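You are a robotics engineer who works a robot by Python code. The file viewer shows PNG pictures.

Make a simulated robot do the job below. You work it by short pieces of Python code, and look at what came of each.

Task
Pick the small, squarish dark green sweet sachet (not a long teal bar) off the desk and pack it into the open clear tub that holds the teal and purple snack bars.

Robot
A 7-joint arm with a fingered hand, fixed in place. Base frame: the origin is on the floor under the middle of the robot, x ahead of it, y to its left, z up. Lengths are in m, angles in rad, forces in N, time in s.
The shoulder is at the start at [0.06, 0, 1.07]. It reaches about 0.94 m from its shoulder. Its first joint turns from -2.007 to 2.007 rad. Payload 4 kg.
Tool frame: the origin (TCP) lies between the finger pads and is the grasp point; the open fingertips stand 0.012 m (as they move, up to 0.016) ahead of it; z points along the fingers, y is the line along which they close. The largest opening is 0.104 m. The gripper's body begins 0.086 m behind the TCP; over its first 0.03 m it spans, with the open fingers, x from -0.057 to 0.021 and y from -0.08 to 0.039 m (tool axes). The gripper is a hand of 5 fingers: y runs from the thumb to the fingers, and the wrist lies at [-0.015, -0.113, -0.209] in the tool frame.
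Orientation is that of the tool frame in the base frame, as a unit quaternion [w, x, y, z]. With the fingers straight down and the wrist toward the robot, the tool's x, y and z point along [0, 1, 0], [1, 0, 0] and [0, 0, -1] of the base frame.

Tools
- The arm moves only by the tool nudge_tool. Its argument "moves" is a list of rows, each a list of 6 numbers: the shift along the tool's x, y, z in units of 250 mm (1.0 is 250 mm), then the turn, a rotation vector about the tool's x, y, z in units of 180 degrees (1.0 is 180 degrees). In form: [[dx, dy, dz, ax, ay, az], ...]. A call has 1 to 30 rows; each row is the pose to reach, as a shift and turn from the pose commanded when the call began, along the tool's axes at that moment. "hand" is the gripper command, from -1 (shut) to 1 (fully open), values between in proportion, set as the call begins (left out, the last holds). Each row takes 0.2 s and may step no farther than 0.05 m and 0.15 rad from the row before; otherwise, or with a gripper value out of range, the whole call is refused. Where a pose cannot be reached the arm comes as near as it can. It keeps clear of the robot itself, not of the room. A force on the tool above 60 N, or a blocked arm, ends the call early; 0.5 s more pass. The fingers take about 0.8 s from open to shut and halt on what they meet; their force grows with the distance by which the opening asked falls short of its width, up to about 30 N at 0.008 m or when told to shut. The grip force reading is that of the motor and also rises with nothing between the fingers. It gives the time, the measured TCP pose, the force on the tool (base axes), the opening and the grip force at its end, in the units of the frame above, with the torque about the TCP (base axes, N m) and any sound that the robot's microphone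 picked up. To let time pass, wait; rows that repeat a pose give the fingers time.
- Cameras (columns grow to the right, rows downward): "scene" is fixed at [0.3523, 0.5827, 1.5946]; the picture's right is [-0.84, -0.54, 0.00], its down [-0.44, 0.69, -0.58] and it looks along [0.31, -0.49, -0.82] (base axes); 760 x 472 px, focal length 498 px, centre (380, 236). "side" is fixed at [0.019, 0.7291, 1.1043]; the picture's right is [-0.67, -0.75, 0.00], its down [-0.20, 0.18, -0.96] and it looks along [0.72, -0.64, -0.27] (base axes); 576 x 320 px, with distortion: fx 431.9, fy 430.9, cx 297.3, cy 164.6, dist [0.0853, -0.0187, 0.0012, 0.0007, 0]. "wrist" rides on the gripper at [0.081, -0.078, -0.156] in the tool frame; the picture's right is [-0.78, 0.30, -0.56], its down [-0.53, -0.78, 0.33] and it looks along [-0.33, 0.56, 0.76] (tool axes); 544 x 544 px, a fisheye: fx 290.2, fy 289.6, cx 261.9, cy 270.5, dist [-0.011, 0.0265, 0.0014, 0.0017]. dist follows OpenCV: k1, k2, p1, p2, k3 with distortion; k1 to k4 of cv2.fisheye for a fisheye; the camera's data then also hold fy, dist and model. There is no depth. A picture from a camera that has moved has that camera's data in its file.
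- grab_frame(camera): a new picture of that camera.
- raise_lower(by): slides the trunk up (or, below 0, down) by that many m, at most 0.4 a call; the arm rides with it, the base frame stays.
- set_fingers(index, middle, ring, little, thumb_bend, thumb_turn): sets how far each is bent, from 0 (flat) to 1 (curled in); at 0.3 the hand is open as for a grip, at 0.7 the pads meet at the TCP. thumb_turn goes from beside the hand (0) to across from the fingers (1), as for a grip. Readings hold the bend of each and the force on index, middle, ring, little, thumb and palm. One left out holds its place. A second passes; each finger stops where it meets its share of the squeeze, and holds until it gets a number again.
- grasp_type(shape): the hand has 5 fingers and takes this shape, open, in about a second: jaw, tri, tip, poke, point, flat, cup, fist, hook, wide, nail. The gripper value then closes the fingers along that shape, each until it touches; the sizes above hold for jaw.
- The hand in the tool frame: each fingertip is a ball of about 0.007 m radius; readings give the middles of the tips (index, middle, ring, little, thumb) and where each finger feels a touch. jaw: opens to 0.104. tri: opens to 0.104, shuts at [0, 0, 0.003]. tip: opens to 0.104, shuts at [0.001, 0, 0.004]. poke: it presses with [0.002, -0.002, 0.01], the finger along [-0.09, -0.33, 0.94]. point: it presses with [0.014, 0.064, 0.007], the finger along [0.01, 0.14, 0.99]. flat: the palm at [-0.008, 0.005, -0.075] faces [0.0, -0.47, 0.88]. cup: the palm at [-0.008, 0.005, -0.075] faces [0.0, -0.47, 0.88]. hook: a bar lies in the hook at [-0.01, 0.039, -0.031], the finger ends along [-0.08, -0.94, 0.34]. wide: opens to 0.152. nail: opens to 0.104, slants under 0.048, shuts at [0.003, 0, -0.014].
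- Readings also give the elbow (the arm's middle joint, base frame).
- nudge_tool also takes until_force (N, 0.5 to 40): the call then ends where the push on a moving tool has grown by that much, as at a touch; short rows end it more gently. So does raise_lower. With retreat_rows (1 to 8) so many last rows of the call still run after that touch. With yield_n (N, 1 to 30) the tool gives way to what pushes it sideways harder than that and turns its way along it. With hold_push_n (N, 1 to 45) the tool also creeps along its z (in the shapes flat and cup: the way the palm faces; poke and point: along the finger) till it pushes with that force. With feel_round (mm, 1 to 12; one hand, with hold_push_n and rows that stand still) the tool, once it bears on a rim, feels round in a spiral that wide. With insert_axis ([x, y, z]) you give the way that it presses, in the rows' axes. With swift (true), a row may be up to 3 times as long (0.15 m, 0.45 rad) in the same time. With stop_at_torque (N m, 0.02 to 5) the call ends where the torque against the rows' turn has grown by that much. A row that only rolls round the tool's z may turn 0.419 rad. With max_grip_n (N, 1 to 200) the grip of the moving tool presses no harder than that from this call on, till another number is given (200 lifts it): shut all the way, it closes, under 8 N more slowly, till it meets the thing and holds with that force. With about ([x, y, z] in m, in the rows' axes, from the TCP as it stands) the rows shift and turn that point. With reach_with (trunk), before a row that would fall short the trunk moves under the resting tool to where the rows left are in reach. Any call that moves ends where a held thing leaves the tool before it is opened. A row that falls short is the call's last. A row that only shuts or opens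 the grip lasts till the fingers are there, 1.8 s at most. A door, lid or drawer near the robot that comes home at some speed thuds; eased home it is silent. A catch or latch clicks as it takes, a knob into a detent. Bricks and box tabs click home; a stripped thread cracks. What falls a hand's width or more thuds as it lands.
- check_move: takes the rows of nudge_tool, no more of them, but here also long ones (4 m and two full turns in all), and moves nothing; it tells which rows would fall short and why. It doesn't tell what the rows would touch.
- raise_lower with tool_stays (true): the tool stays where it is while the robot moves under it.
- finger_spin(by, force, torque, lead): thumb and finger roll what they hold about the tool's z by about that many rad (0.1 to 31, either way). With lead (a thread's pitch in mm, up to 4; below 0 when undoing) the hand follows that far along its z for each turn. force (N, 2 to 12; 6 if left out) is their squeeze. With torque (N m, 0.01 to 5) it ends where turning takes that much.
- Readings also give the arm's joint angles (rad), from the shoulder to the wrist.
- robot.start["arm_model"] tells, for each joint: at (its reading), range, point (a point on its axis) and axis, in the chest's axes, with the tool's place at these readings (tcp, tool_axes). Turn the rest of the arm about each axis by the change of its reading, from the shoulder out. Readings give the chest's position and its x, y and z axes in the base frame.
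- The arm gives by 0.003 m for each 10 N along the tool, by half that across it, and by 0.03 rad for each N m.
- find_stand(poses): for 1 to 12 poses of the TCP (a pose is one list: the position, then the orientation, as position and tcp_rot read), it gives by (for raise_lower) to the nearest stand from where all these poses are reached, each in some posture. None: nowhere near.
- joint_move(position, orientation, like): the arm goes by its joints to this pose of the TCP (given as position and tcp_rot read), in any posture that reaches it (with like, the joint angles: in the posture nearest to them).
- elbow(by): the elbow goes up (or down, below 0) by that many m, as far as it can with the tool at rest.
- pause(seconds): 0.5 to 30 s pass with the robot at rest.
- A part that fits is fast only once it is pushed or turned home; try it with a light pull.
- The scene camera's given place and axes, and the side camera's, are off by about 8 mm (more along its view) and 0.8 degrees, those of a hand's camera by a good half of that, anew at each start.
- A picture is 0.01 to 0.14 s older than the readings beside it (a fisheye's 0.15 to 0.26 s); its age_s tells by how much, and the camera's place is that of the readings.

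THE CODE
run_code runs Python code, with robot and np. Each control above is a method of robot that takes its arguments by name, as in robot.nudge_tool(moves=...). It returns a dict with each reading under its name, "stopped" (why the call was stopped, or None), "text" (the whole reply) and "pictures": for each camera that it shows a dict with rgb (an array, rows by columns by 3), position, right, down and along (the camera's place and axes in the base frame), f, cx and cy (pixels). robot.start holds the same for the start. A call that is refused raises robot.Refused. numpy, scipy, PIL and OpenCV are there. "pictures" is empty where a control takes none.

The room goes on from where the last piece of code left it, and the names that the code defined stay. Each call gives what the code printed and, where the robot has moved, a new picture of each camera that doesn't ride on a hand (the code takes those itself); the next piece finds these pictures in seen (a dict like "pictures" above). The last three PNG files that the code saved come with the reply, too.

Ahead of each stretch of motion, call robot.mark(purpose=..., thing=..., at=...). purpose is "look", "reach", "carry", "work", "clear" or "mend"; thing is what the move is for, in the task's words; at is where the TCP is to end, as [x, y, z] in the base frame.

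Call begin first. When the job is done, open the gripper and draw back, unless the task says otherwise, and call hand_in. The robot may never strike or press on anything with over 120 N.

Request:
begin()

```text
The code runs in /workdir/runs/start0.
time_s: 0.0
position: [0.448, 0.2667, 0.964]
tcp_rot: [0.0, 0.707, 0.707, -0.001]
force: [0.3, 0.4, -0.1]
torque: [0.04, 0.01, 0.03]
width: 0.1038
finger_force: 0.1
shape: jaw
bend: [0.3, 0.3, 0.3, 0.3, 0.3, 0.97]
finger forces: [0.1, 0.0, 0.0, 0.0, 0.0, 0.1]
fingertips: [[0.0057, 0.0583, 0.0029], [-0.0116, 0.0589, 0.0045], [-0.0281, 0.0592, -0.0001], [-0.0434, 0.0567, -0.0195], [0.0, -0.0589, 0.0021]]
joint angles: [-0.518, 0.319, 0.262, 1.977, 2.115, -0.597, -1.59]
elbow: [0.1552, 0.0527, 1.4036]
trunk travel left (down, up): [-0.65, 0.34]
chest position: [0.0007, 0.0022, 1.0702]
chest axes: [[1.0, -0.0002, -0.001], [0.0002, 1.0, -0.0013], [0.001, 0.0013, 1.0]]
at 0 s; pictures: scene, side
```

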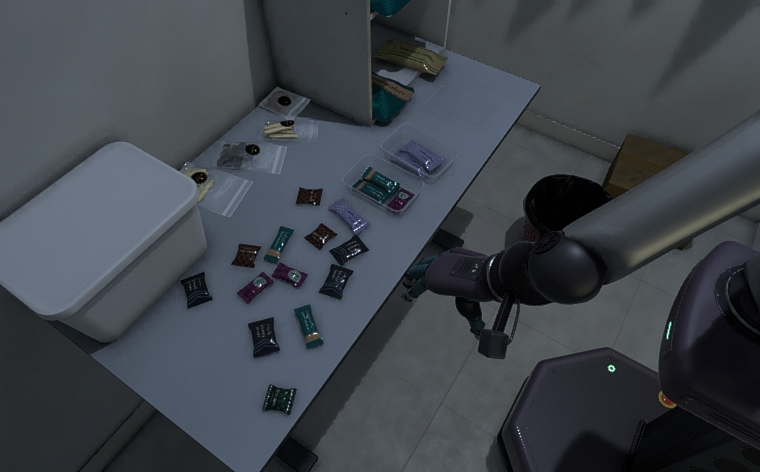

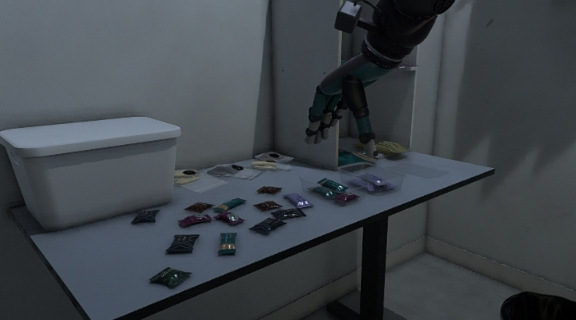

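```python
from PIL import Image
import cv2
print(robot.start.keys())
P=robot.start['pictures']
for k,v in P.items():
    print(k,{a:b for a,b in v.items() if a!='rgb'})
w=robot.grab_frame(camera='wrist')
print(w.keys())
W0=w['pictures']['wrist']
print({a:b for a,b in W0.items() if a!='rgb'})
def up(img,box,s,g=1.0):
    x0,y0,x1,y1=box
    c=np.asarray(img)[y0:y1,x0:x1].astype(np.float32)/255
    c=np.clip(c*g,0,1)**0.8
    return Image.fromarray((cv2.resize(c,None,fx=s,fy=s,interpolation=cv2.INTER_CUBIC).clip(0,1)*255).astype(np.uint8))
up(P['scene']['rgb'],(160,100,480,440),4,1.5).save('a.png')
up(P['side']['rgb'],(120,130,440,310),4,1.5).save('b.png')
up(W0['rgb'],(0,0,544,544),2,1.3).save('c.png')
print(robot.start['arm_model'])
```

```text
dict_keys(['stopped', 'text', 'time_s', 'position', 'tcp_rot', 'force', 'torque', 'width', 'finger_force', 'shape', 'bend', 'finger forces', 'fingertips', 'joint angles', 'elbow', 'trunk travel left (down, up)', 'chest position', 'chest axes', 'pictures', 'arm_model'])
scene {'position': array([0.3523, 0.5827, 1.5946]), 'right': array([-0.8431, -0.5378,  0.    ]), 'down': array([-0.4394,  0.6888, -0.5767]), 'along': array([ 0.3101, -0.4862, -0.817 ]), 'f': 498.1, 'cx': 380.0, 'cy': 236.0, 'age_s': 0.092}
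wrist {'position': array([0.37  , 0.3497, 1.1195]), 'right': array([ 0.2968, -0.775 ,  0.5579]), 'down': array([-0.7775, -0.5353, -0.3301]), 'along': array([ 0.5545, -0.3357, -0.7614]), 'f': 290.2, 'cx': 261.9, 'cy': 270.5, 'fy': 289.6, 'dist': array([-0.011 ,  0.0265,  0.0014,  0.0017]), 'model': 'fisheye', 'age_s': 0.25}
side {'position': array([0.019 , 0.7291, 1.1043]), 'right': array([-0.666 , -0.7459,  0.    ]), 'down': array([-0.2011,  0.1795, -0.963 ]), 'along': array([ 0.7183, -0.6414, -0.2695]), 'f': 431.9, 'cx': 297.3, 'cy': 164.6, 'fy': 430.9, 'dist': array([ 0.0853, -0.0187,  0.0012,  0.0007,  0.    ]), 'model': 'radial', 'age_s': 0.073}
dict_keys(['stopped', 'text', 'taken', 'pictures'])
{'position': array([0.37  , 0.3497, 1.1195]), 'right': array([ 0.2968, -0.775 ,  0.5579]), 'down': array([-0.7775, -0.5353, -0.3301]), 'along': array([ 0.5545, -0.3357, -0.7614]), 'f': 290.2, 'cx': 261.9, 'cy': 270.5, 'fy': 289.6, 'dist': array([-0.011 ,  0.0265,  0.0014,  0.0017]), 'model': 'fisheye', 'age_s': 0.25}
{'at': [-0.51766, 0.31887, 0.26215, 1.97711, 2.11534, -0.59743, -1.59034], 'range': [[-1.95477, 1.95477], [-0.31416, 2.70526], [-2.56563, 2.56563], [0.03491, 2.6529], [-2.86234, 2.86234], [-2.00713, 2.00713], [-3.00197, 3.00197]], 'point': [[0.0591, -0.0013, -0.0998], [0.059, -0.0014, 0.0002], [0.0875, 0.0147, 0.0999], [0.154, 0.0524, 0.3327], [0.2108, 0.1155, 0.2596], [0.3315, 0.2496, 0.1044], [0.3737, 0.2497, 0.0486]], 'axis': [[0.001, 0.0013, -1.0], [-0.4949, 0.8689, 0.0007], [0.2715, 0.1538, 0.9501], [-0.6919, 0.7173, 0.0815], [0.5072, 0.5634, -0.6522], [0.7979, -0.0209, 0.6024], [0.6026, 0.0012, -0.798]], 'slides': [False, False, False, False, False, False, False], 'tcp': [0.4452, 0.2649, -0.1047], 'tool_axes': [[0.0003, 1.0, 0.0017], [1.0, -0.0003, 0.001],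 [0.001, 0.0017, -1.0]]}
at 0 s; pictures: a.png, b.png, c.png
```

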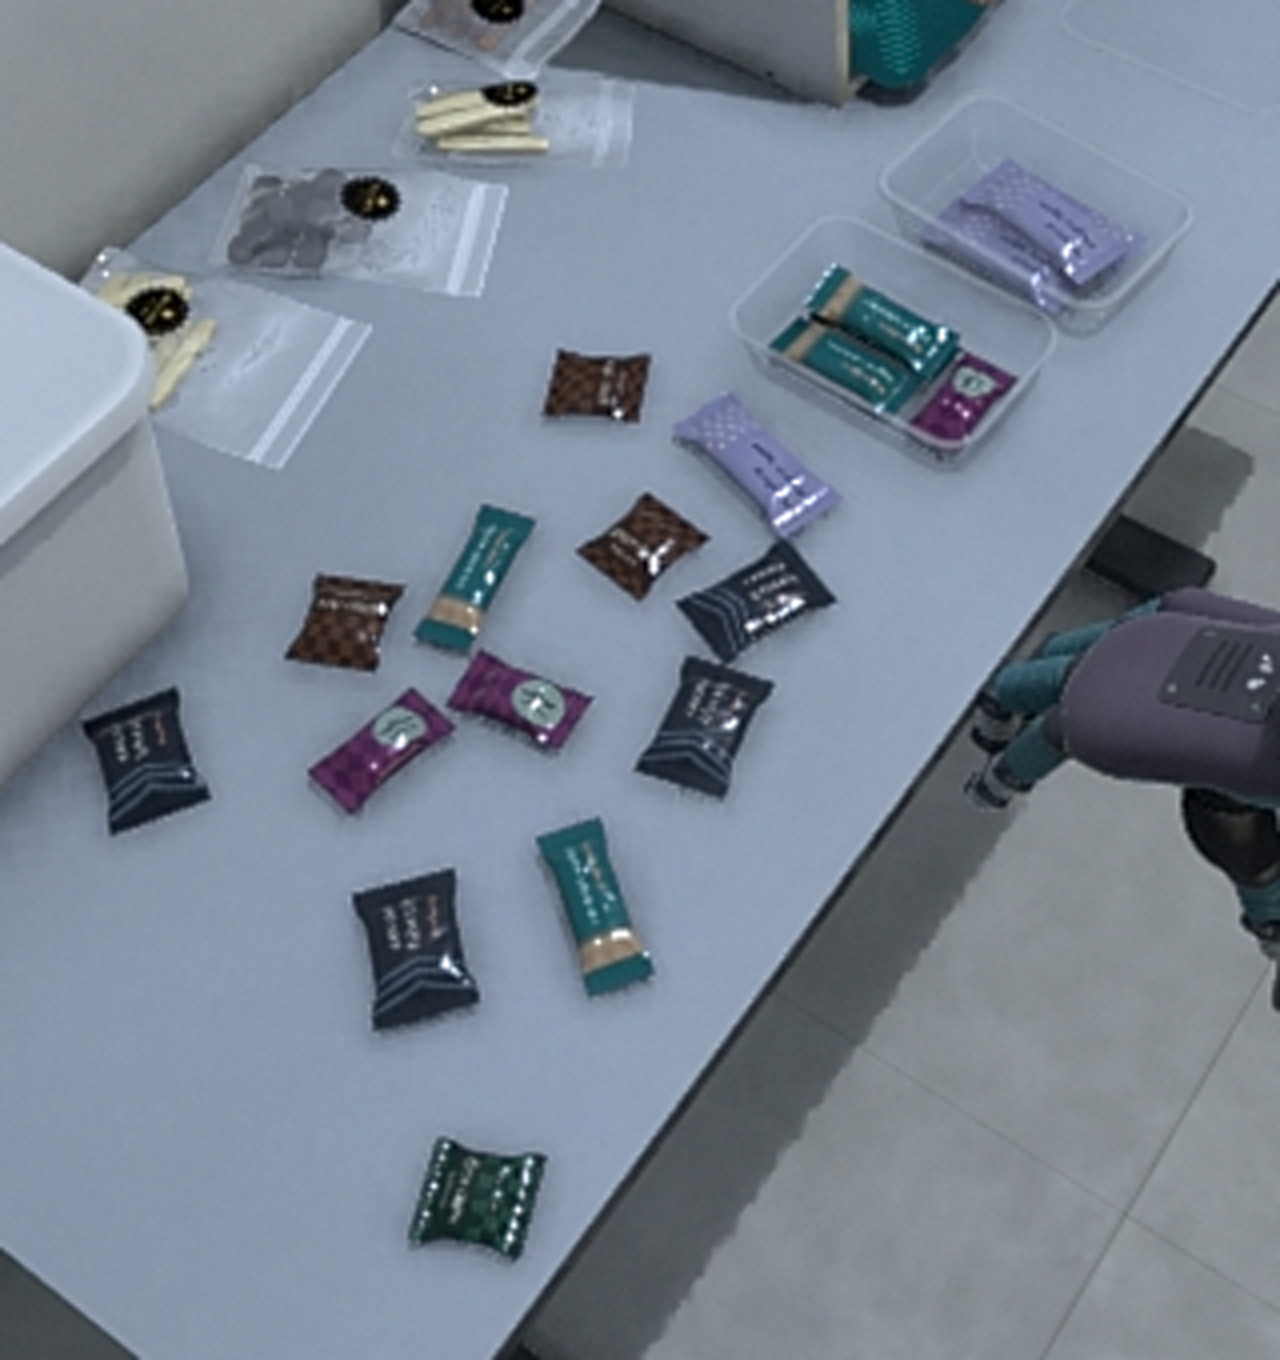

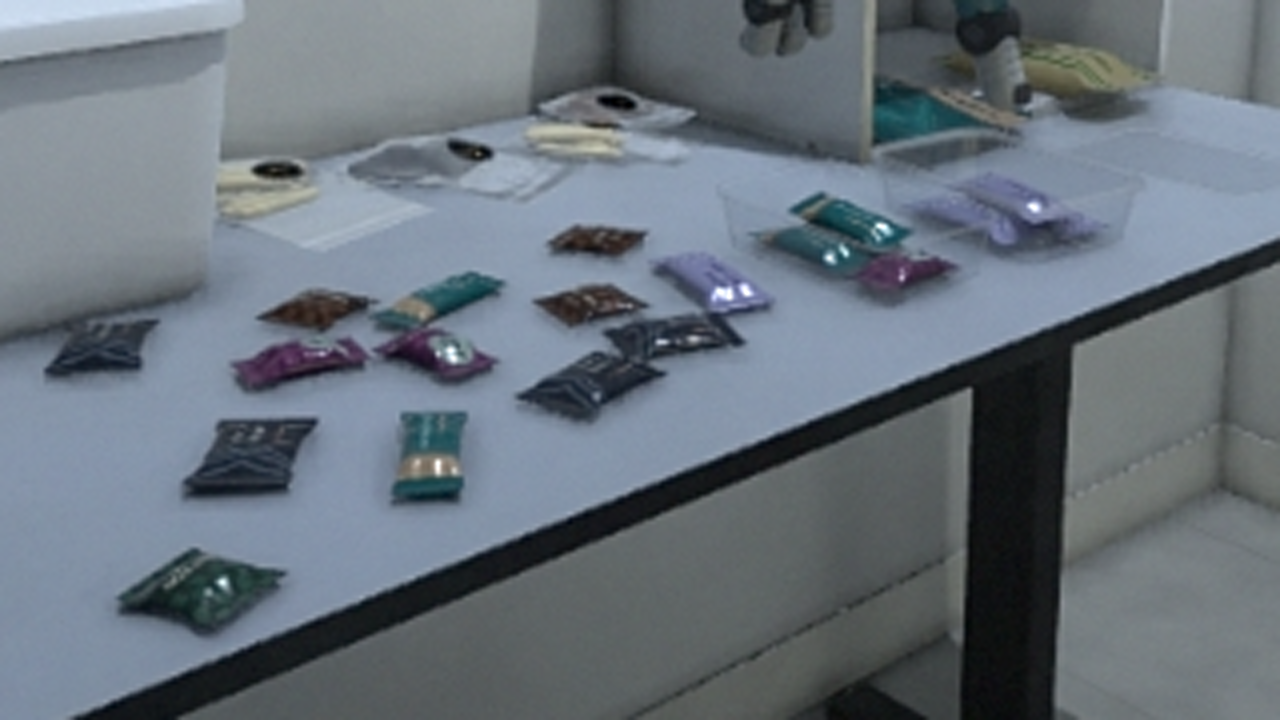

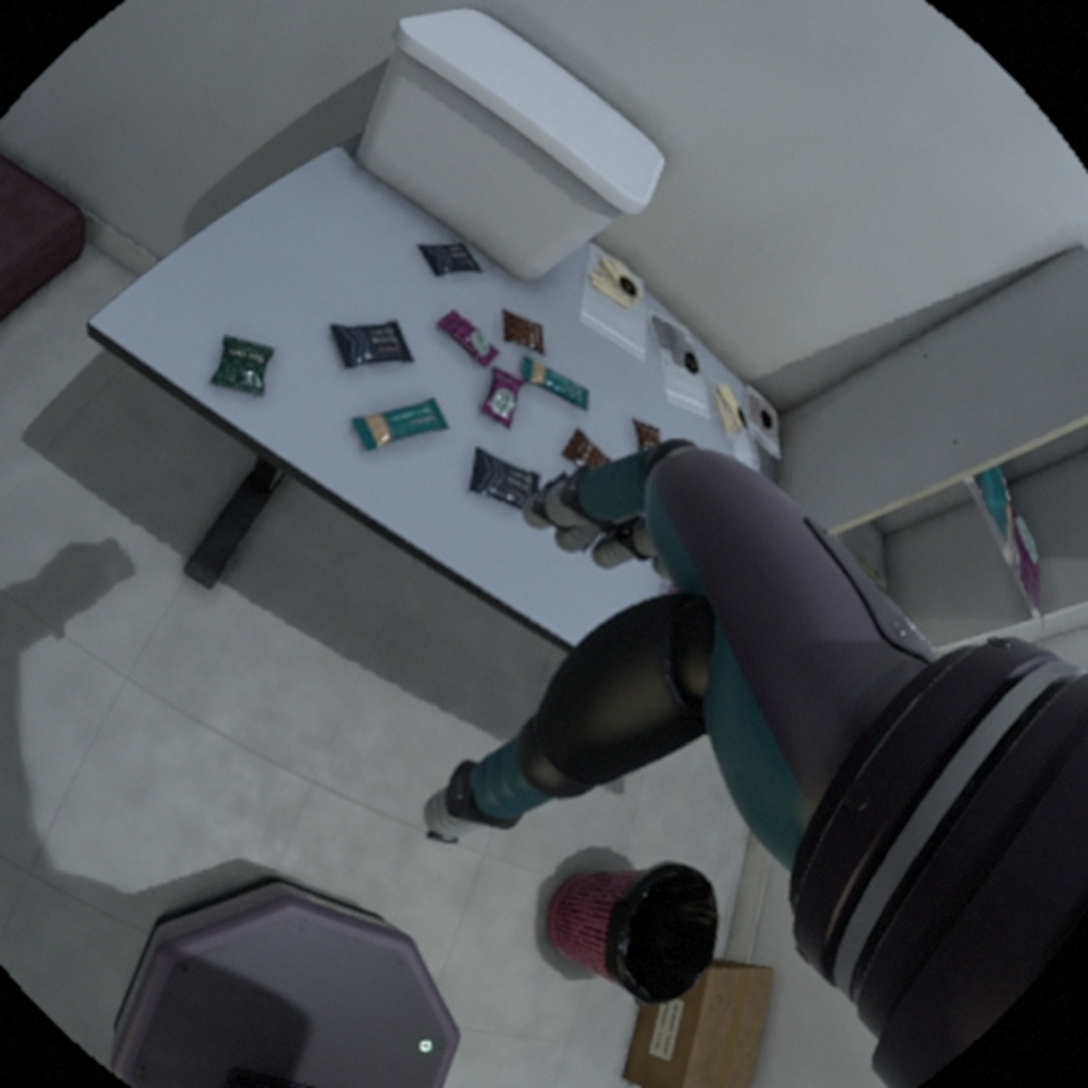

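```python
from scipy.spatial.transform import Rotation as Rot
def Kof(c): return np.array([[c['f'],0,c['cx']],[0,c.get('fy',c['f']),c['cy']],[0,0,1.]])
def ray(c,u,v):
    p=np.array([[[u,v]]],float)
    if c.get('model')=='fisheye': q=cv2.fisheye.undistortPoints(p,Kof(c),np.array(c['dist'],float))[0,0]
    elif c.get('model')=='radial': q=cv2.undistortPoints(p,Kof(c),np.array(c['dist'],float))[0,0]
    else: q=[(u-c['cx'])/c['f'],(v-c['cy'])/c['f']]
    d=q[0]*c['right']+q[1]*c['down']+c['along']
    return np.array(c['position']),d/np.linalg.norm(d)
def proj(c,X):
    X=np.atleast_2d(X)-c['position']
    Xc=np.stack([X@c['right'],X@c['down'],X@c['along']],1)
    if c.get('model')=='fisheye': return cv2.fisheye.projectPoints(Xc[None],np.zeros(3),np.zeros(3),Kof(c),np.array(c['dist'],float))[0][0]
    d=np.array(c['dist'],float) if 'dist' in c else np.zeros(5)
    return cv2.projectPoints(Xc,np.zeros(3),np.zeros(3),Kof(c),d)[0][:,0]
def tri(obs):
    A=np.zeros((3,3));b=np.zeros(3);rs=[]
    for c,u,v in obs:
        o,d=ray(c,u,v);M=np.eye(3)-np.outer(d,d);A+=M;b+=M@o;rs.append((o,M))
    X=np.linalg.solve(A,b)
    return X,[round(float(np.linalg.norm(M@(X-o))),4) for o,M in rs]
def onz(c,u,v,z):
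    o,d=ray(c,u,v);return o+d*(z-o[2])/d[2]
from PIL import ImageDraw
def zoom(img,cx,cy,r,s,g=1.6,step=5,pts=None):
    x0,y0=int(cx-r),int(cy-r)
    im=up(np.pad(img,((100,100),(100,100),(0,0))),(x0+100,y0+100,x0+2*r+100,y0+2*r+100),s,g)
    d=ImageDraw.Draw(im)
    for x in range((x0//step+1)*step,x0+2*r,step):
        X=(x-x0+.5)*s; d.line([(X,0),(X,8)],fill='yellow')
        if x%(2*step)==0:d.text((X-8,9),str(x),fill='yellow')
    for y in range((y0//step+1)*step,y0+2*r,step):
        Y=(y-y0+.5)*s; d.line([(0,Y),(8,Y)],fill='yellow')
        if y%(2*step)==0:d.text((10,Y-5),str(y),fill='yellow')
    if pts is not None:
        for u,v in pts:
            X=(u-x0+.5)*s;Y=(v-y0+.5)*s
            d.ellipse([X-3,Y-3,X+3,Y+3],outline='red')
    return im
def hcat(ims):
    o=Image.new('RGB',(sum(i.width for i in ims),max(i.height for i in ims)));x=0
    for i in ims:o.paste(i,(x,0));x+=i.width
    return o
SC,SI=P['scene'],P['side']
hcat([zoom(SC['rgb'],280,400,25,10),zoom(SI['rgb'],171,278,25,10),zoom(W0['rgb'],121,183,25,10)]).save('a.png')
hcat([zoom(SC['rgb'],400,170,65,6,step=10),zoom(SI['rgb'],350,185,65,6,step=10)]).save('b.png')
for n,obs in {'green':[(SC,279.5,399),(SI,170.5,277),(W0,121,182.5)],
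 'dark':[(SC,263.5,337),(SI,182.5,244),(W0,185.5,171.5)],
 'teal':[(SC,308.5,326),(SI,227.5,243),(W0,200,212)],
 'dark2':[(SC,196,290),(SI,145.5,216),(W0,224.5,129.5)],
 'corner':[(SI,30.5,235),(W0,169,73)]}.items():
    print(n,tri(obs),tri(obs[:2])[0],tri(obs[1:])[0] if len(obs)>2 else '')
```

```text
green (array([0.63795915, 0.45625223, 0.73339272]), [0.0044, 0.0014, 0.0037]) [0.64247916 0.45284635 0.72874316] [0.63469585 0.45859049 0.73467086]
dark (array([0.73656666, 0.38371346, 0.73294453]), [0.0047, 0.0015, 0.0038]) [0.74075213 0.37992984 0.72893669] [0.73343655 0.38660468 0.73412987]
teal (array([0.67906158, 0.32064713, 0.73410416]), [0.0038, 0.0009, 0.0037]) [0.68249899 0.31679482 0.73095547] [0.67487783 0.32374677 0.73634256]
dark2 (array([0.91041838, 0.38033202, 0.73555659]), [0.0055, 0.0014, 0.0045]) [0.9154806  0.37681112 0.73314793] [0.90360642 0.3840512  0.73798135]
corner (array([0.97223363, 0.58362779, 0.73317133]), [0.0009, 0.0009]) [0.97223363 0.58362779 0.73317133]
at 0 s; pictures: a.png, b.png
```

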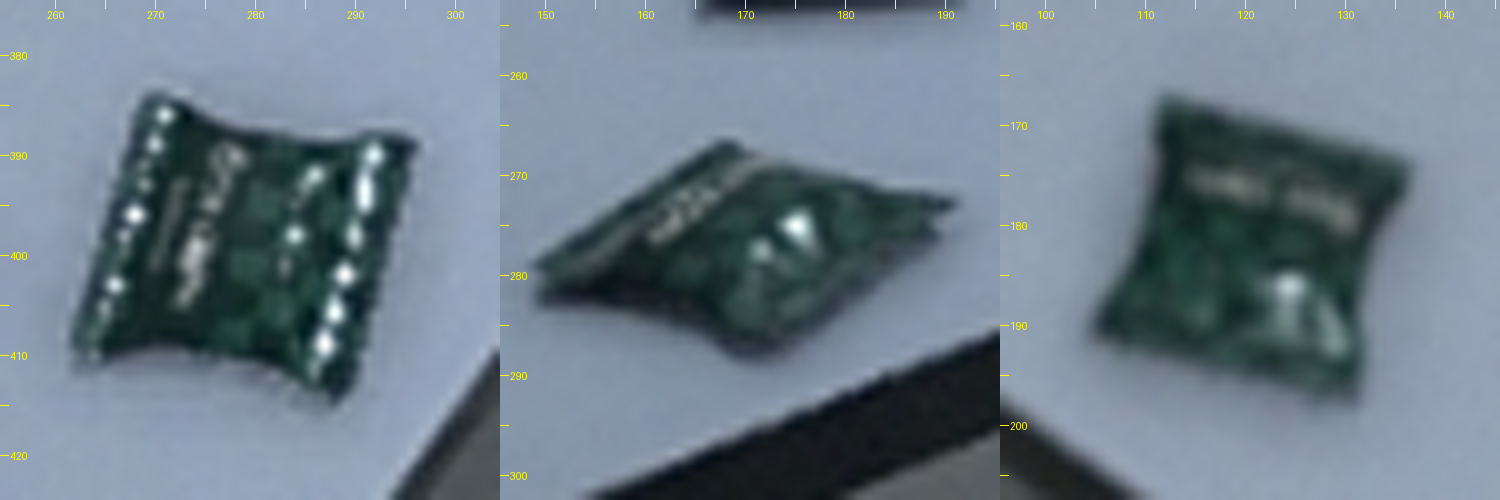

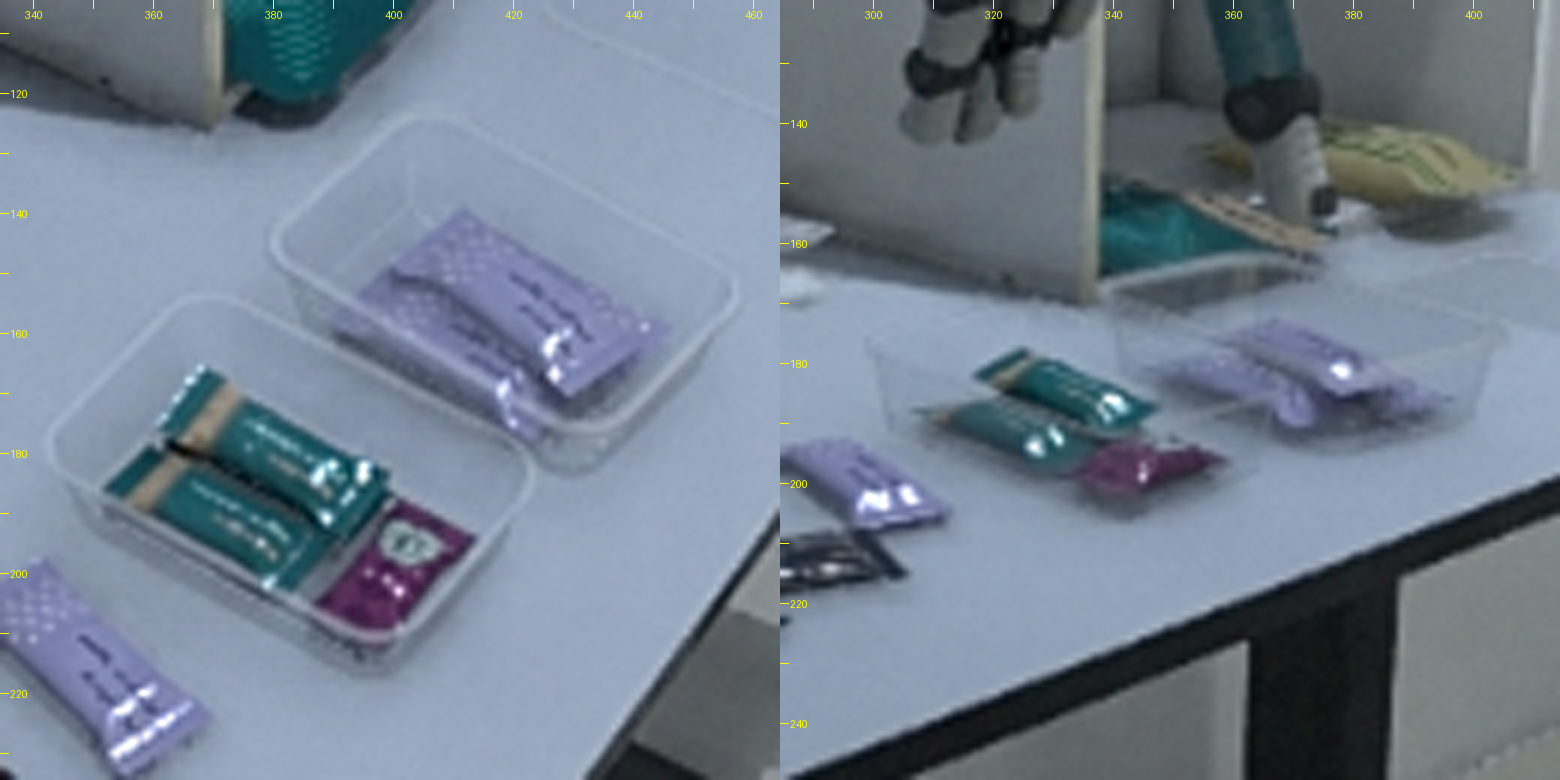

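```python
hcat([zoom(SC['rgb'],285,325,50,7,step=10),zoom(SI['rgb'],205,235,50,7,step=10)]).save('a.png')
hcat([zoom(W0['rgb'],200,190,50,7,step=10),zoom(W0['rgb'],255,170,55,7,step=10)]).save('b.png')
hcat([zoom(SC['rgb'],240,275,70,5,step=10),zoom(SC['rgb'],440,295,55,7,g=2.5,step=10)]).save('c.png')
G={'A':[(SC,269.5,383.5),(SI,168,266.5),(W0,136.7,173.5)],'B':[(SC,296,388.3),(SI,191,272.7),(W0,131,197)],'C':[(SC,288.7,414),(SI,171,286),(W0,104.5,190.5)],'D':[(SC,261.5,410),(SI,148.7,279.5),(W0,111.5,167)]}
for k,o in G.items(): print(k,tri(o),[onz(c,u,v,0.731).round(4) for c,u,v in o])
```

```text
A (array([0.66847581, 0.44576017, 0.7362829 ]), [0.0051, 0.0015, 0.0043]) [array([0.6732, 0.4403, 0.731 ]), array([0.6747, 0.4431, 0.731 ]), array([0.6709, 0.4511, 0.731 ])]
B (array([0.62484929, 0.42675181, 0.73524019]), [0.0045, 0.0015, 0.004]) [array([0.6287, 0.422 , 0.731 ]), array([0.6288, 0.4244, 0.731 ]), array([0.6263, 0.4314, 0.731 ])]
C (array([0.60869814, 0.46804385, 0.73442155]), [0.0047, 0.0016, 0.0034]) [array([0.612 , 0.4633, 0.731 ]), array([0.6131, 0.4676, 0.731 ]), array([0.6085, 0.4717, 0.731 ])]
D (array([0.65109354, 0.48693351, 0.73537365]), [0.0041, 0.0013, 0.0035]) [array([0.6552, 0.4829, 0.731 ]), array([0.6561, 0.4851, 0.731 ]), array([0.6526, 0.4916, 0.731 ])]
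at 0 s; pictures: a.png, b.png, c.png
```

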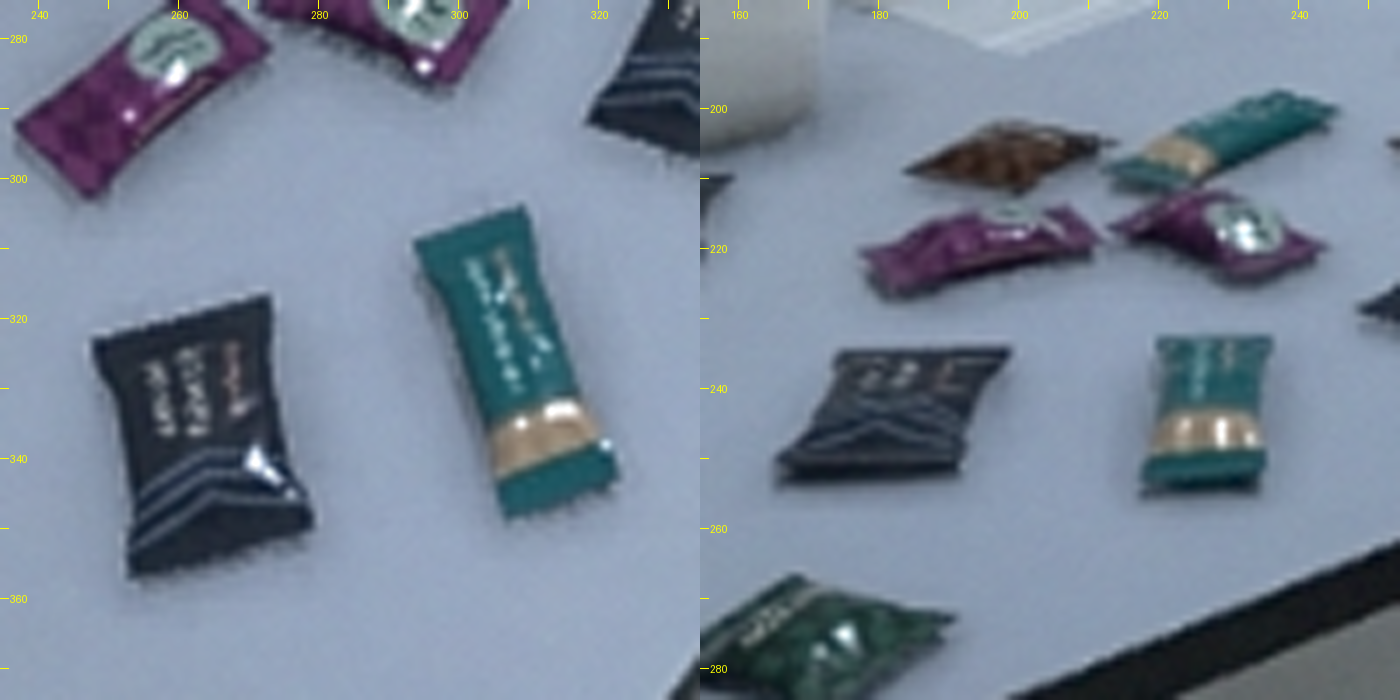

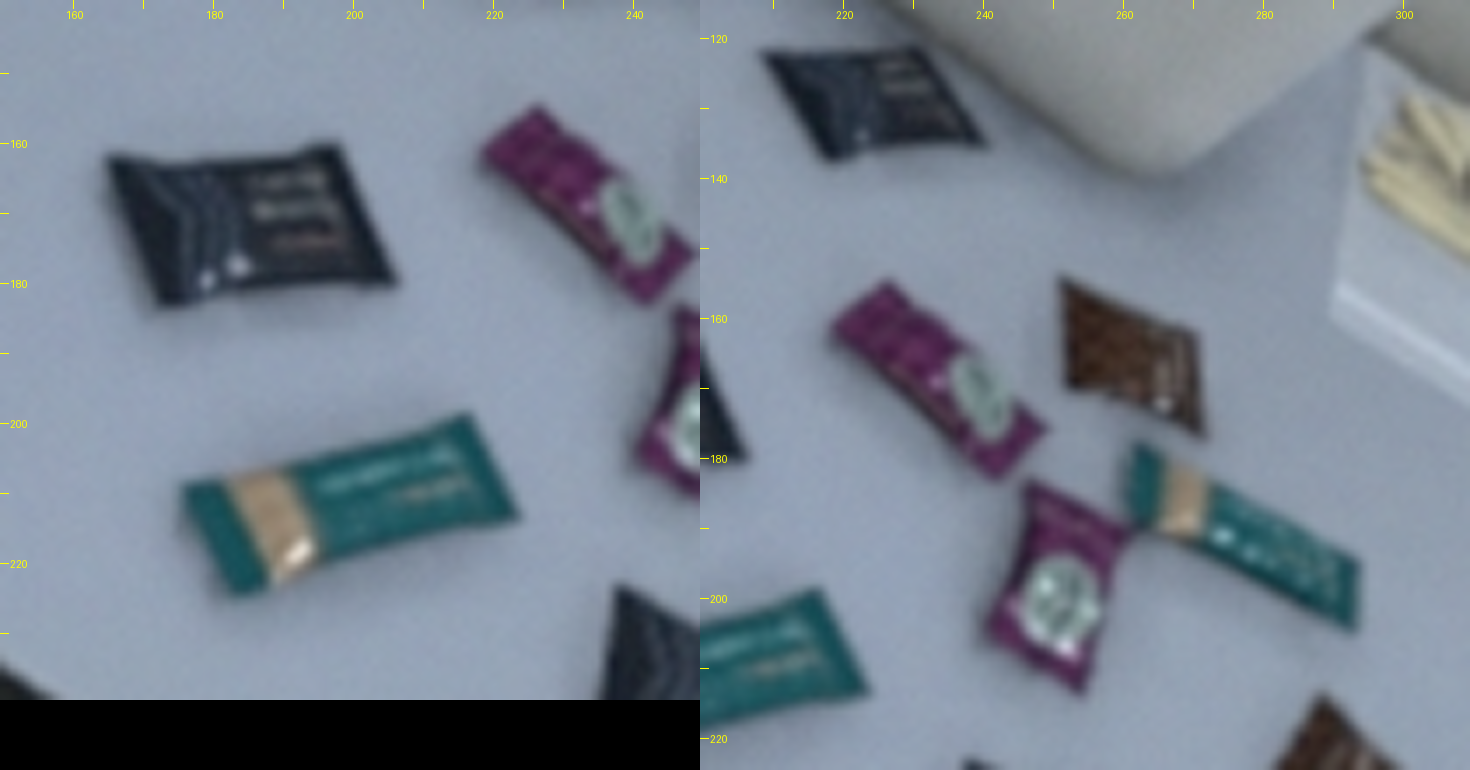

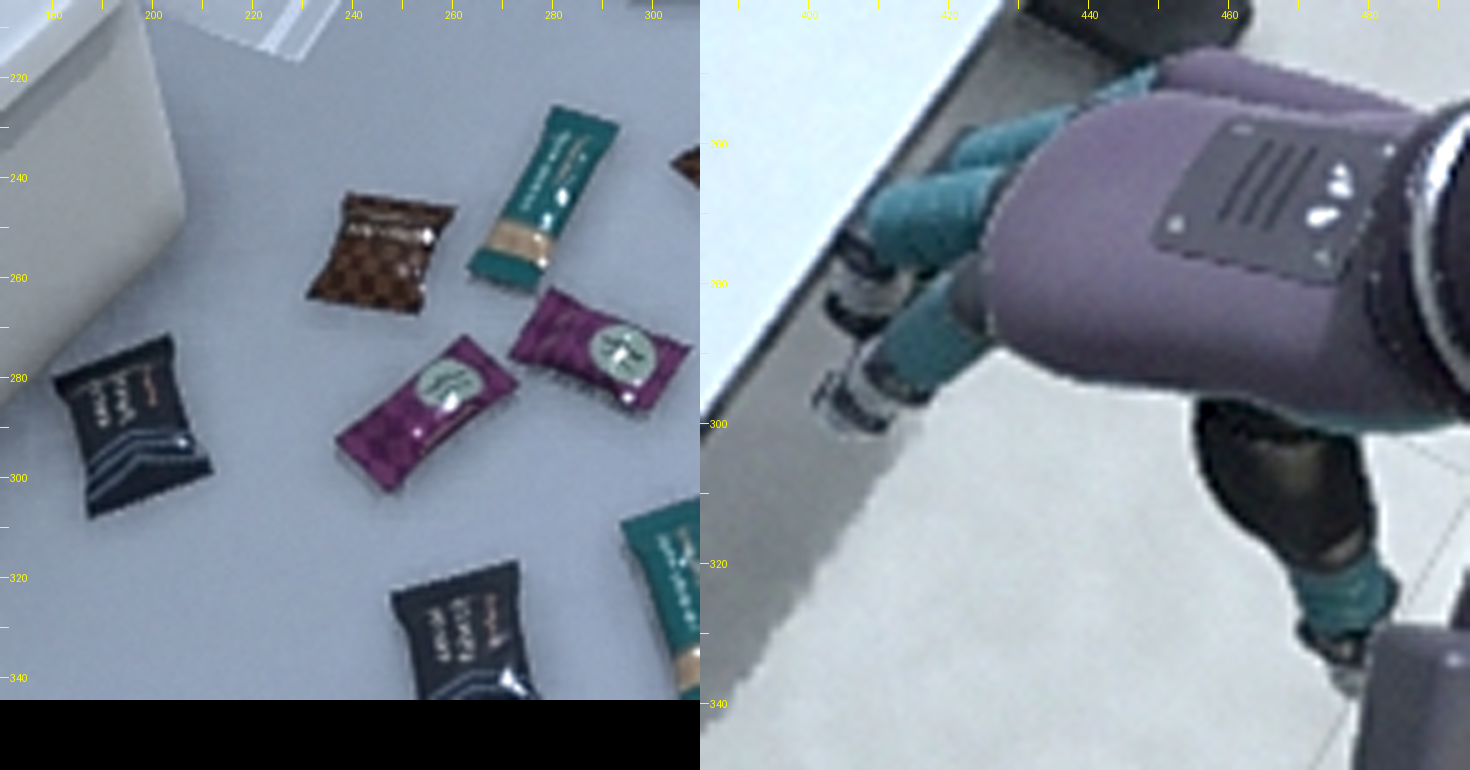

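```python
from scipy.optimize import least_squares
def Rq(q): return Rot.from_quat([q[1],q[2],q[3],q[0]]).as_matrix()
def qR(R):
    q=Rot.from_matrix(R).as_quat();return [q[3],q[0],q[1],q[2]]
cams={'sc':SC,'si':SI,'w0':W0}
pts={
'gA':dict(sc=(269.5,383.5),si=(168,266.5),w0=(136.7,173.5)),
'gB':dict(sc=(296,388.3),si=(191,272.7),w0=(131,197)),
'gC':dict(sc=(288.7,414),w0=(104.5,190.5)),
'gD':dict(sc=(261.5,410),si=(148.7,279.5),w0=(111.5,167)),
'd1a':dict(sc=(247.5,323),si=(173.5,234.5),w0=(198,160)),
'd1b':dict(sc=(273,316.5),si=(199,234.2),w0=(206.5,180.3)),
'd1c':dict(sc=(279.3,349.7),w0=(172,183.3)),
'd1d':dict(sc=(252.7,357),si=(165.3,250),w0=(164.3,161.7)),
't1a':dict(sc=(293.5,309),si=(219.7,232.8),w0=(216.7,198.3)),
't1b':dict(sc=(309.3,304),si=(236.2,232.5),w0=(223.8,213.5)),
't1c':dict(sc=(323,343),si=(235.5,251.5),w0=(182,225)),
't1d':dict(sc=(306.5,348.5),si=(217.5,252),w0=(175.3,208.5)),
'b1a':dict(sc=(238.5,243),w0=(270.5,162)),
'b1b':dict(sc=(261,245.5),si=(213.5,205),w0=(272,177)),
'b1d':dict(sc=(230.5,264),si=(183.7,209),w0=(250.7,153.7)),
'd2a':dict(sc=(179.7,280.3),w0=(230.5,121)),
'd2b':dict(sc=(203.5,271.5),si=(159.3,209.7),w0=(241,135.5)),
'd2c':dict(sc=(212,299),w0=(217.5,137.5)),
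'd2d':dict(sc=(187,308),w0=(207.7,121.5)),
't2a':dict(sc=(280,225.3),si=(237.5,197.3),w0=(293.7,195)),
't2b':dict(sc=(293.3,229),si=(245.7,200),w0=(293.3,205)),
'p2b':dict(sc=(307.7,273.7),si=(244,219.7),w0=(254.3,213.7)),
'p2d':dict(sc=(271.3,275.7),si=(213,217),w0=(245.7,183)),
'bag':dict(sc=(229.5,216.7),si=(199.5,192.3)),
'shelf':dict(sc=(370,125.7),si=(336.5,170)),
'deskfr':dict(sc=(540,85.5),si=(495,169)),
}
flat=[k for k in pts if k not in('bag','shelf','deskfr')]
toolR={'w0':Rq(robot.start['tcp_rot'])}
def adj(n,e):
    c=dict(cams[n])
    if n=='sc': dp,dr=e[0:3],e[3:6]
    elif n=='si': dp,dr=e[6:9],e[9:12]
    else: dp,dr=toolR[n]@e[12:15],toolR[n]@e[15:18]
    R=Rot.from_rotvec(dr).as_matrix()
    c['position']=c['position']+dp
    for k in('right','down','along'):c[k]=R@c[k]
    return c
known=[] # (cam,X,uv,sigma)
def BA():
    names=list(pts)
    X0=np.array([tri([(cams[n],*uv) for n,uv in pts[k].items()])[0] for k in names])
    sig=np.r_[[.006]*3,[.009]*3,[.006]*3,[.009]*3,[.003]*3,[.005]*3]
    def res(x):
        e=x[:18];z0=x[18];X=x[19:].reshape(-1,3);r=[e/sig]
        C={n:adj(n,e) for n in cams}
        for n in cams:
            idx=[i for i,k in enumerate(names) if n in pts[k]]
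            if idx: r.append(((proj(C[n],X[idx])-np.array([pts[names[i]][n] for i in idx]))/0.6).ravel())
        r.append(np.array([(X[i,2]-z0)/0.002 for i,k in enumerate(names) if k in flat]))
        for n,Xk,uv,s in known: r.append((proj(C[n],Xk)[0]-uv)/s)
        return np.concatenate(r)
    s=least_squares(res,np.r_[np.zeros(18),0.735,X0.ravel()],loss='soft_l1',x_scale=0.01)
    cov=np.linalg.inv(s.jac.T@s.jac)
    sd=np.sqrt(np.diag(cov))
    return s.x[:18],s.x[18],dict(zip(names,s.x[19:].reshape(-1,3))),s,dict(zip(names,sd[19:].reshape(-1,3)))
e,z0,X,s,sd=BA()
np.set_printoptions(precision=4,suppress=True)
print(e.reshape(-1,3),z0,np.sqrt(np.mean(s.fun**2)))
for k in ['gA','gB','gC','gD','bag','shelf','deskfr']:print(k,X[k],sd[k])
C={n:adj(n,e) for n in cams}
p0=np.array(robot.start['position']);R0=toolR['w0']
tips=p0+np.array(robot.start['fingertips'])@R0.T
hcat([zoom(SI['rgb'],340,130,45,8,g=2,step=10,pts=proj(C['si'],tips)),zoom(W0['rgb'],260,335,100,4,g=2,step=10,pts=proj(C['w0'],tips))]).save('a.png')
# tub rim
rim=[(342,179),(345,172),(352,163),(360,155),(366,153),(373,154),(390,163),(405,171),(419,178),(423,184),(420,191),(411,201),(403,209),(396,211),(388,209),(370,199),(355,191),(345,185)]
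for z in (0.765,0.775,0.785):
    Q=np.array([onz(C['sc'],u,v,z) for u,v in rim]); r=cv2.minAreaRect((Q[:,:2]*1000).astype(np.float32)); print(z,r)
Q=np.array([onz(C['sc'],u,v,0.775) for u,v in rim])
im=np.asarray(SI['rgb']).astype(np.float32)
hcat([zoom(SI['rgb'],335,185,42,9,step=10,g=2.2,pts=proj(C['si'],Q)),zoom(SI['rgb'],335,185,42,9,step=10,g=2.2)]).save('b.png')
def Ryaw(deg):
    a=np.radians(deg);y=np.array([np.cos(a),np.sin(a),0]);z=np.array([0,0,-1.]);return np.stack([np.cross(y,z),y,z],1)
for yaw in (23.5,113,-67):
    print(yaw,robot.find_stand(poses=[[0.638,0.457,0.745]+qR(Ryaw(yaw))])['text'])
```

```text
[[-0.0003  0.0054  0.0018]
 [-0.0013  0.0056  0.0088]
 [ 0.0038 -0.0022 -0.0036]
 [ 0.0038 -0.003   0.0012]
 [-0.0005 -0.0008 -0.0003]
 [-0.0014  0.0003  0.0022]] 0.7353168424265853 0.3896220046443476
gA [0.6677 0.4485 0.7356] [0.0055 0.0036 0.0063]
gB [0.624  0.4295 0.7348] [0.0051 0.0035 0.0063]
gC [0.6068 0.4701 0.7348] [0.0049 0.0035 0.0064]
gD [0.6499 0.4897 0.7352] [0.0053 0.0036 0.0062]
bag [0.982  0.2125 0.7311] [0.0102 0.0057 0.0073]
shelf [ 0.8857 -0.1965  0.7302] [0.0103 0.0109 0.0083]
deskfr [ 0.5925 -0.5968  0.7178] [0.0084 0.0185 0.0103]
0.765 ((745.8336791992188, -30.207378387451172), (113.12895965576172, 170.97442626953125), 87.59219360351562)
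0.775 ((741.0968017578125, -22.771251678466797), (111.768310546875, 168.91802978515625), 87.59219360351562)
0.785 ((736.3599853515625, -15.335105895996094), (110.40768432617188, 166.8616180419922), 87.59219360351562)
23.5 by: -0.1
113 by: None
-67 by: None
at 0 s; pictures: scene, side, a.png, b.png
```

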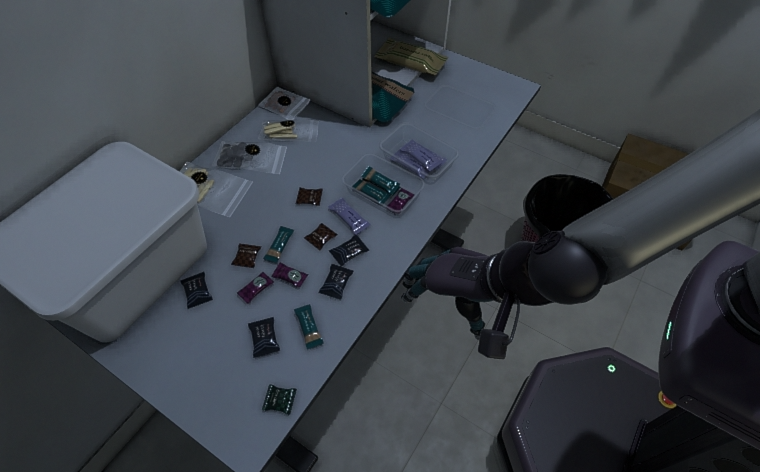

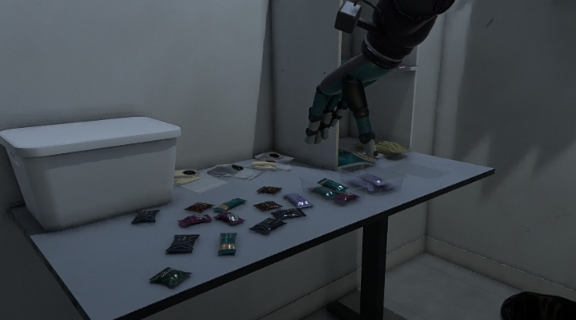

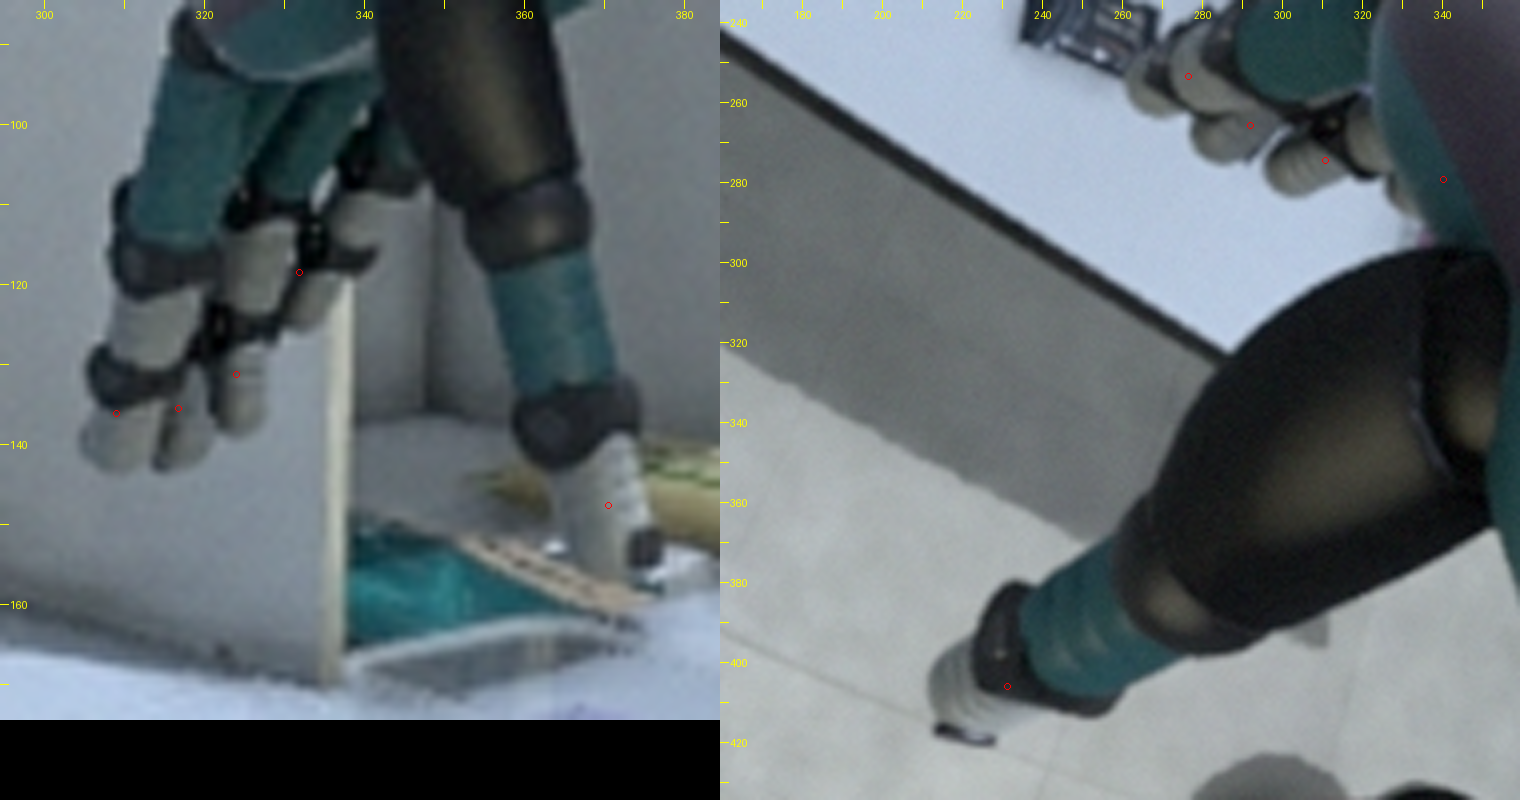

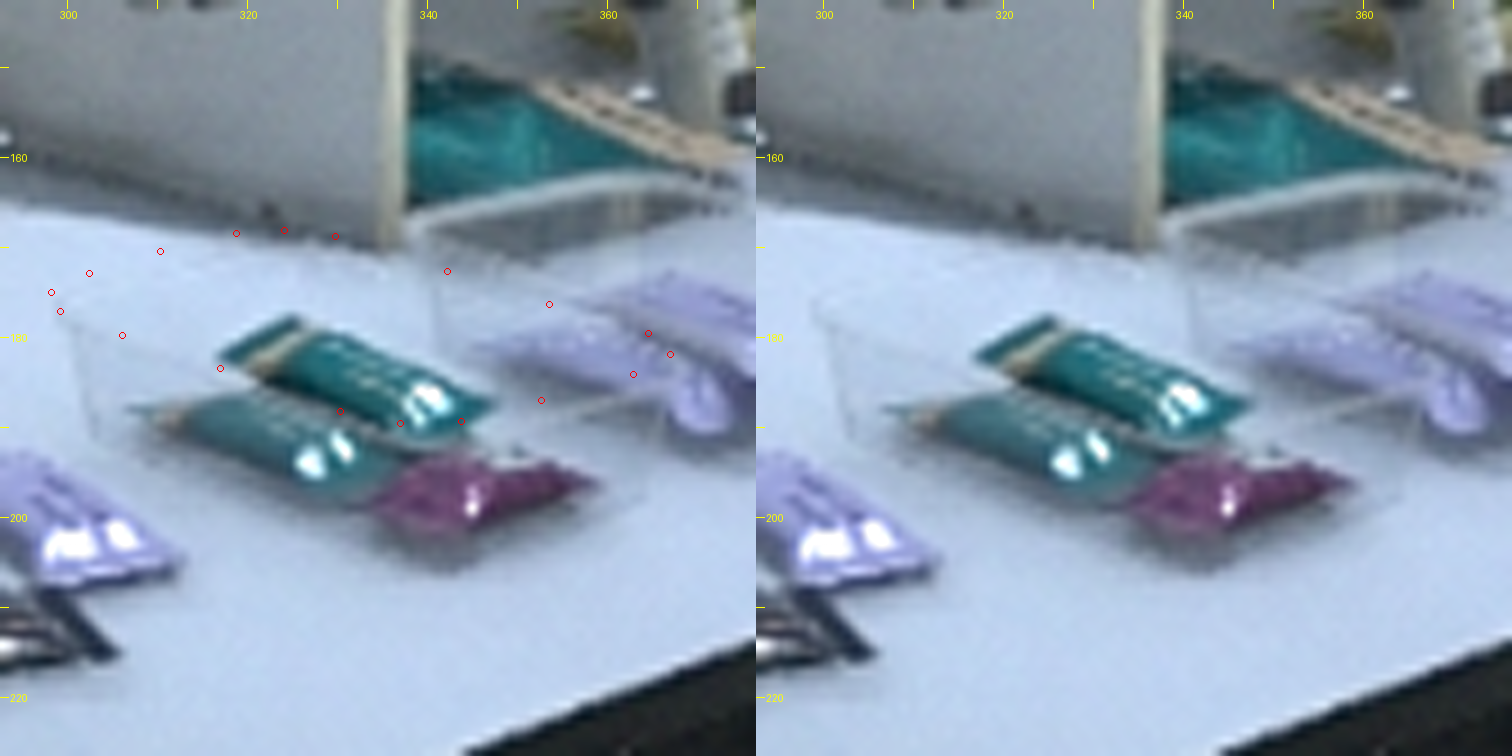

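```python
cmd=[np.array([0.448,0.2667,0.964]),Rq(robot.start['tcp_rot'])]
def rows_for(poses,base=None):
    p,R=base or cmd
    return [list(np.r_[R.T@(q-p)/0.25,Rot.from_matrix(R.T@S).as_rotvec()/np.pi]) for q,S in poses]
Rg=Ryaw(23.7)
path=[(np.array([0.637,0.459,0.81]),Rg),(np.array([0.637,0.459,0.742]),Rg),(np.array([0.637,0.459,0.83]),Rg),(np.array([0.74,-0.03,0.84]),Ryaw(-2)),(np.array([0.74,-0.03,0.76]),Ryaw(-2))]
print(robot.check_move(moves=rows_for(path))['text'])
print(robot.find_stand(poses=[list(p)+qR(R) for p,R in path])['text'])
for p,R in path: print(robot.find_stand(poses=[list(p)+qR(R)])['text'])
# items in the tub
tubpts={'t_top_a':dict(sc=(367.5,165.3),si=(325.3,177.3)),'t_top_b':dict(sc=(361,176),si=(316.7,182)),'t_top_c':dict(sc=(399.5,183.5),si=(347.5,187.5)),
't_low_a':dict(sc=(351.5,186.5),si=(306.5,188.3)),'pur_a':dict(sc=(413.7,193.7),si=(359.3,196.3)),'pur_b':dict(sc=(387,205.5),si=(333,199))}
for k,o in tubpts.items(): print(k,tri([(C[n],*uv) for n,uv in o.items()]))
```

```text
every row is in reach
fingertips at the last pose, as now bent (base frame): [[0.797, -0.026, 0.757], [0.797, -0.043, 0.756], [0.796, -0.06, 0.76], [0.794, -0.075, 0.779], [0.679, -0.028, 0.758]]
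by: 0.0
by: 0.0
by: -0.1
by: 0.0
by: 0.0
by: -0.1
t_top_a (array([ 0.8021, -0.063 ,  0.7543]), [0.0019, 0.0019])
t_top_b (array([ 0.7995, -0.0303,  0.7491]), [0.0006, 0.0006])
t_top_c (array([ 0.7153, -0.0586,  0.7486]), [0.0005, 0.0005])
t_low_a (array([ 0.8064, -0.0008,  0.7367]), [0.0001, 0.0001])
pur_a (array([ 0.6788, -0.0617,  0.7339]), [0.0003, 0.0003])
pur_b (array([ 0.7111, -0.001 ,  0.7329]), [0.0, 0.0])
at 0 s; pictures: scene, side
```

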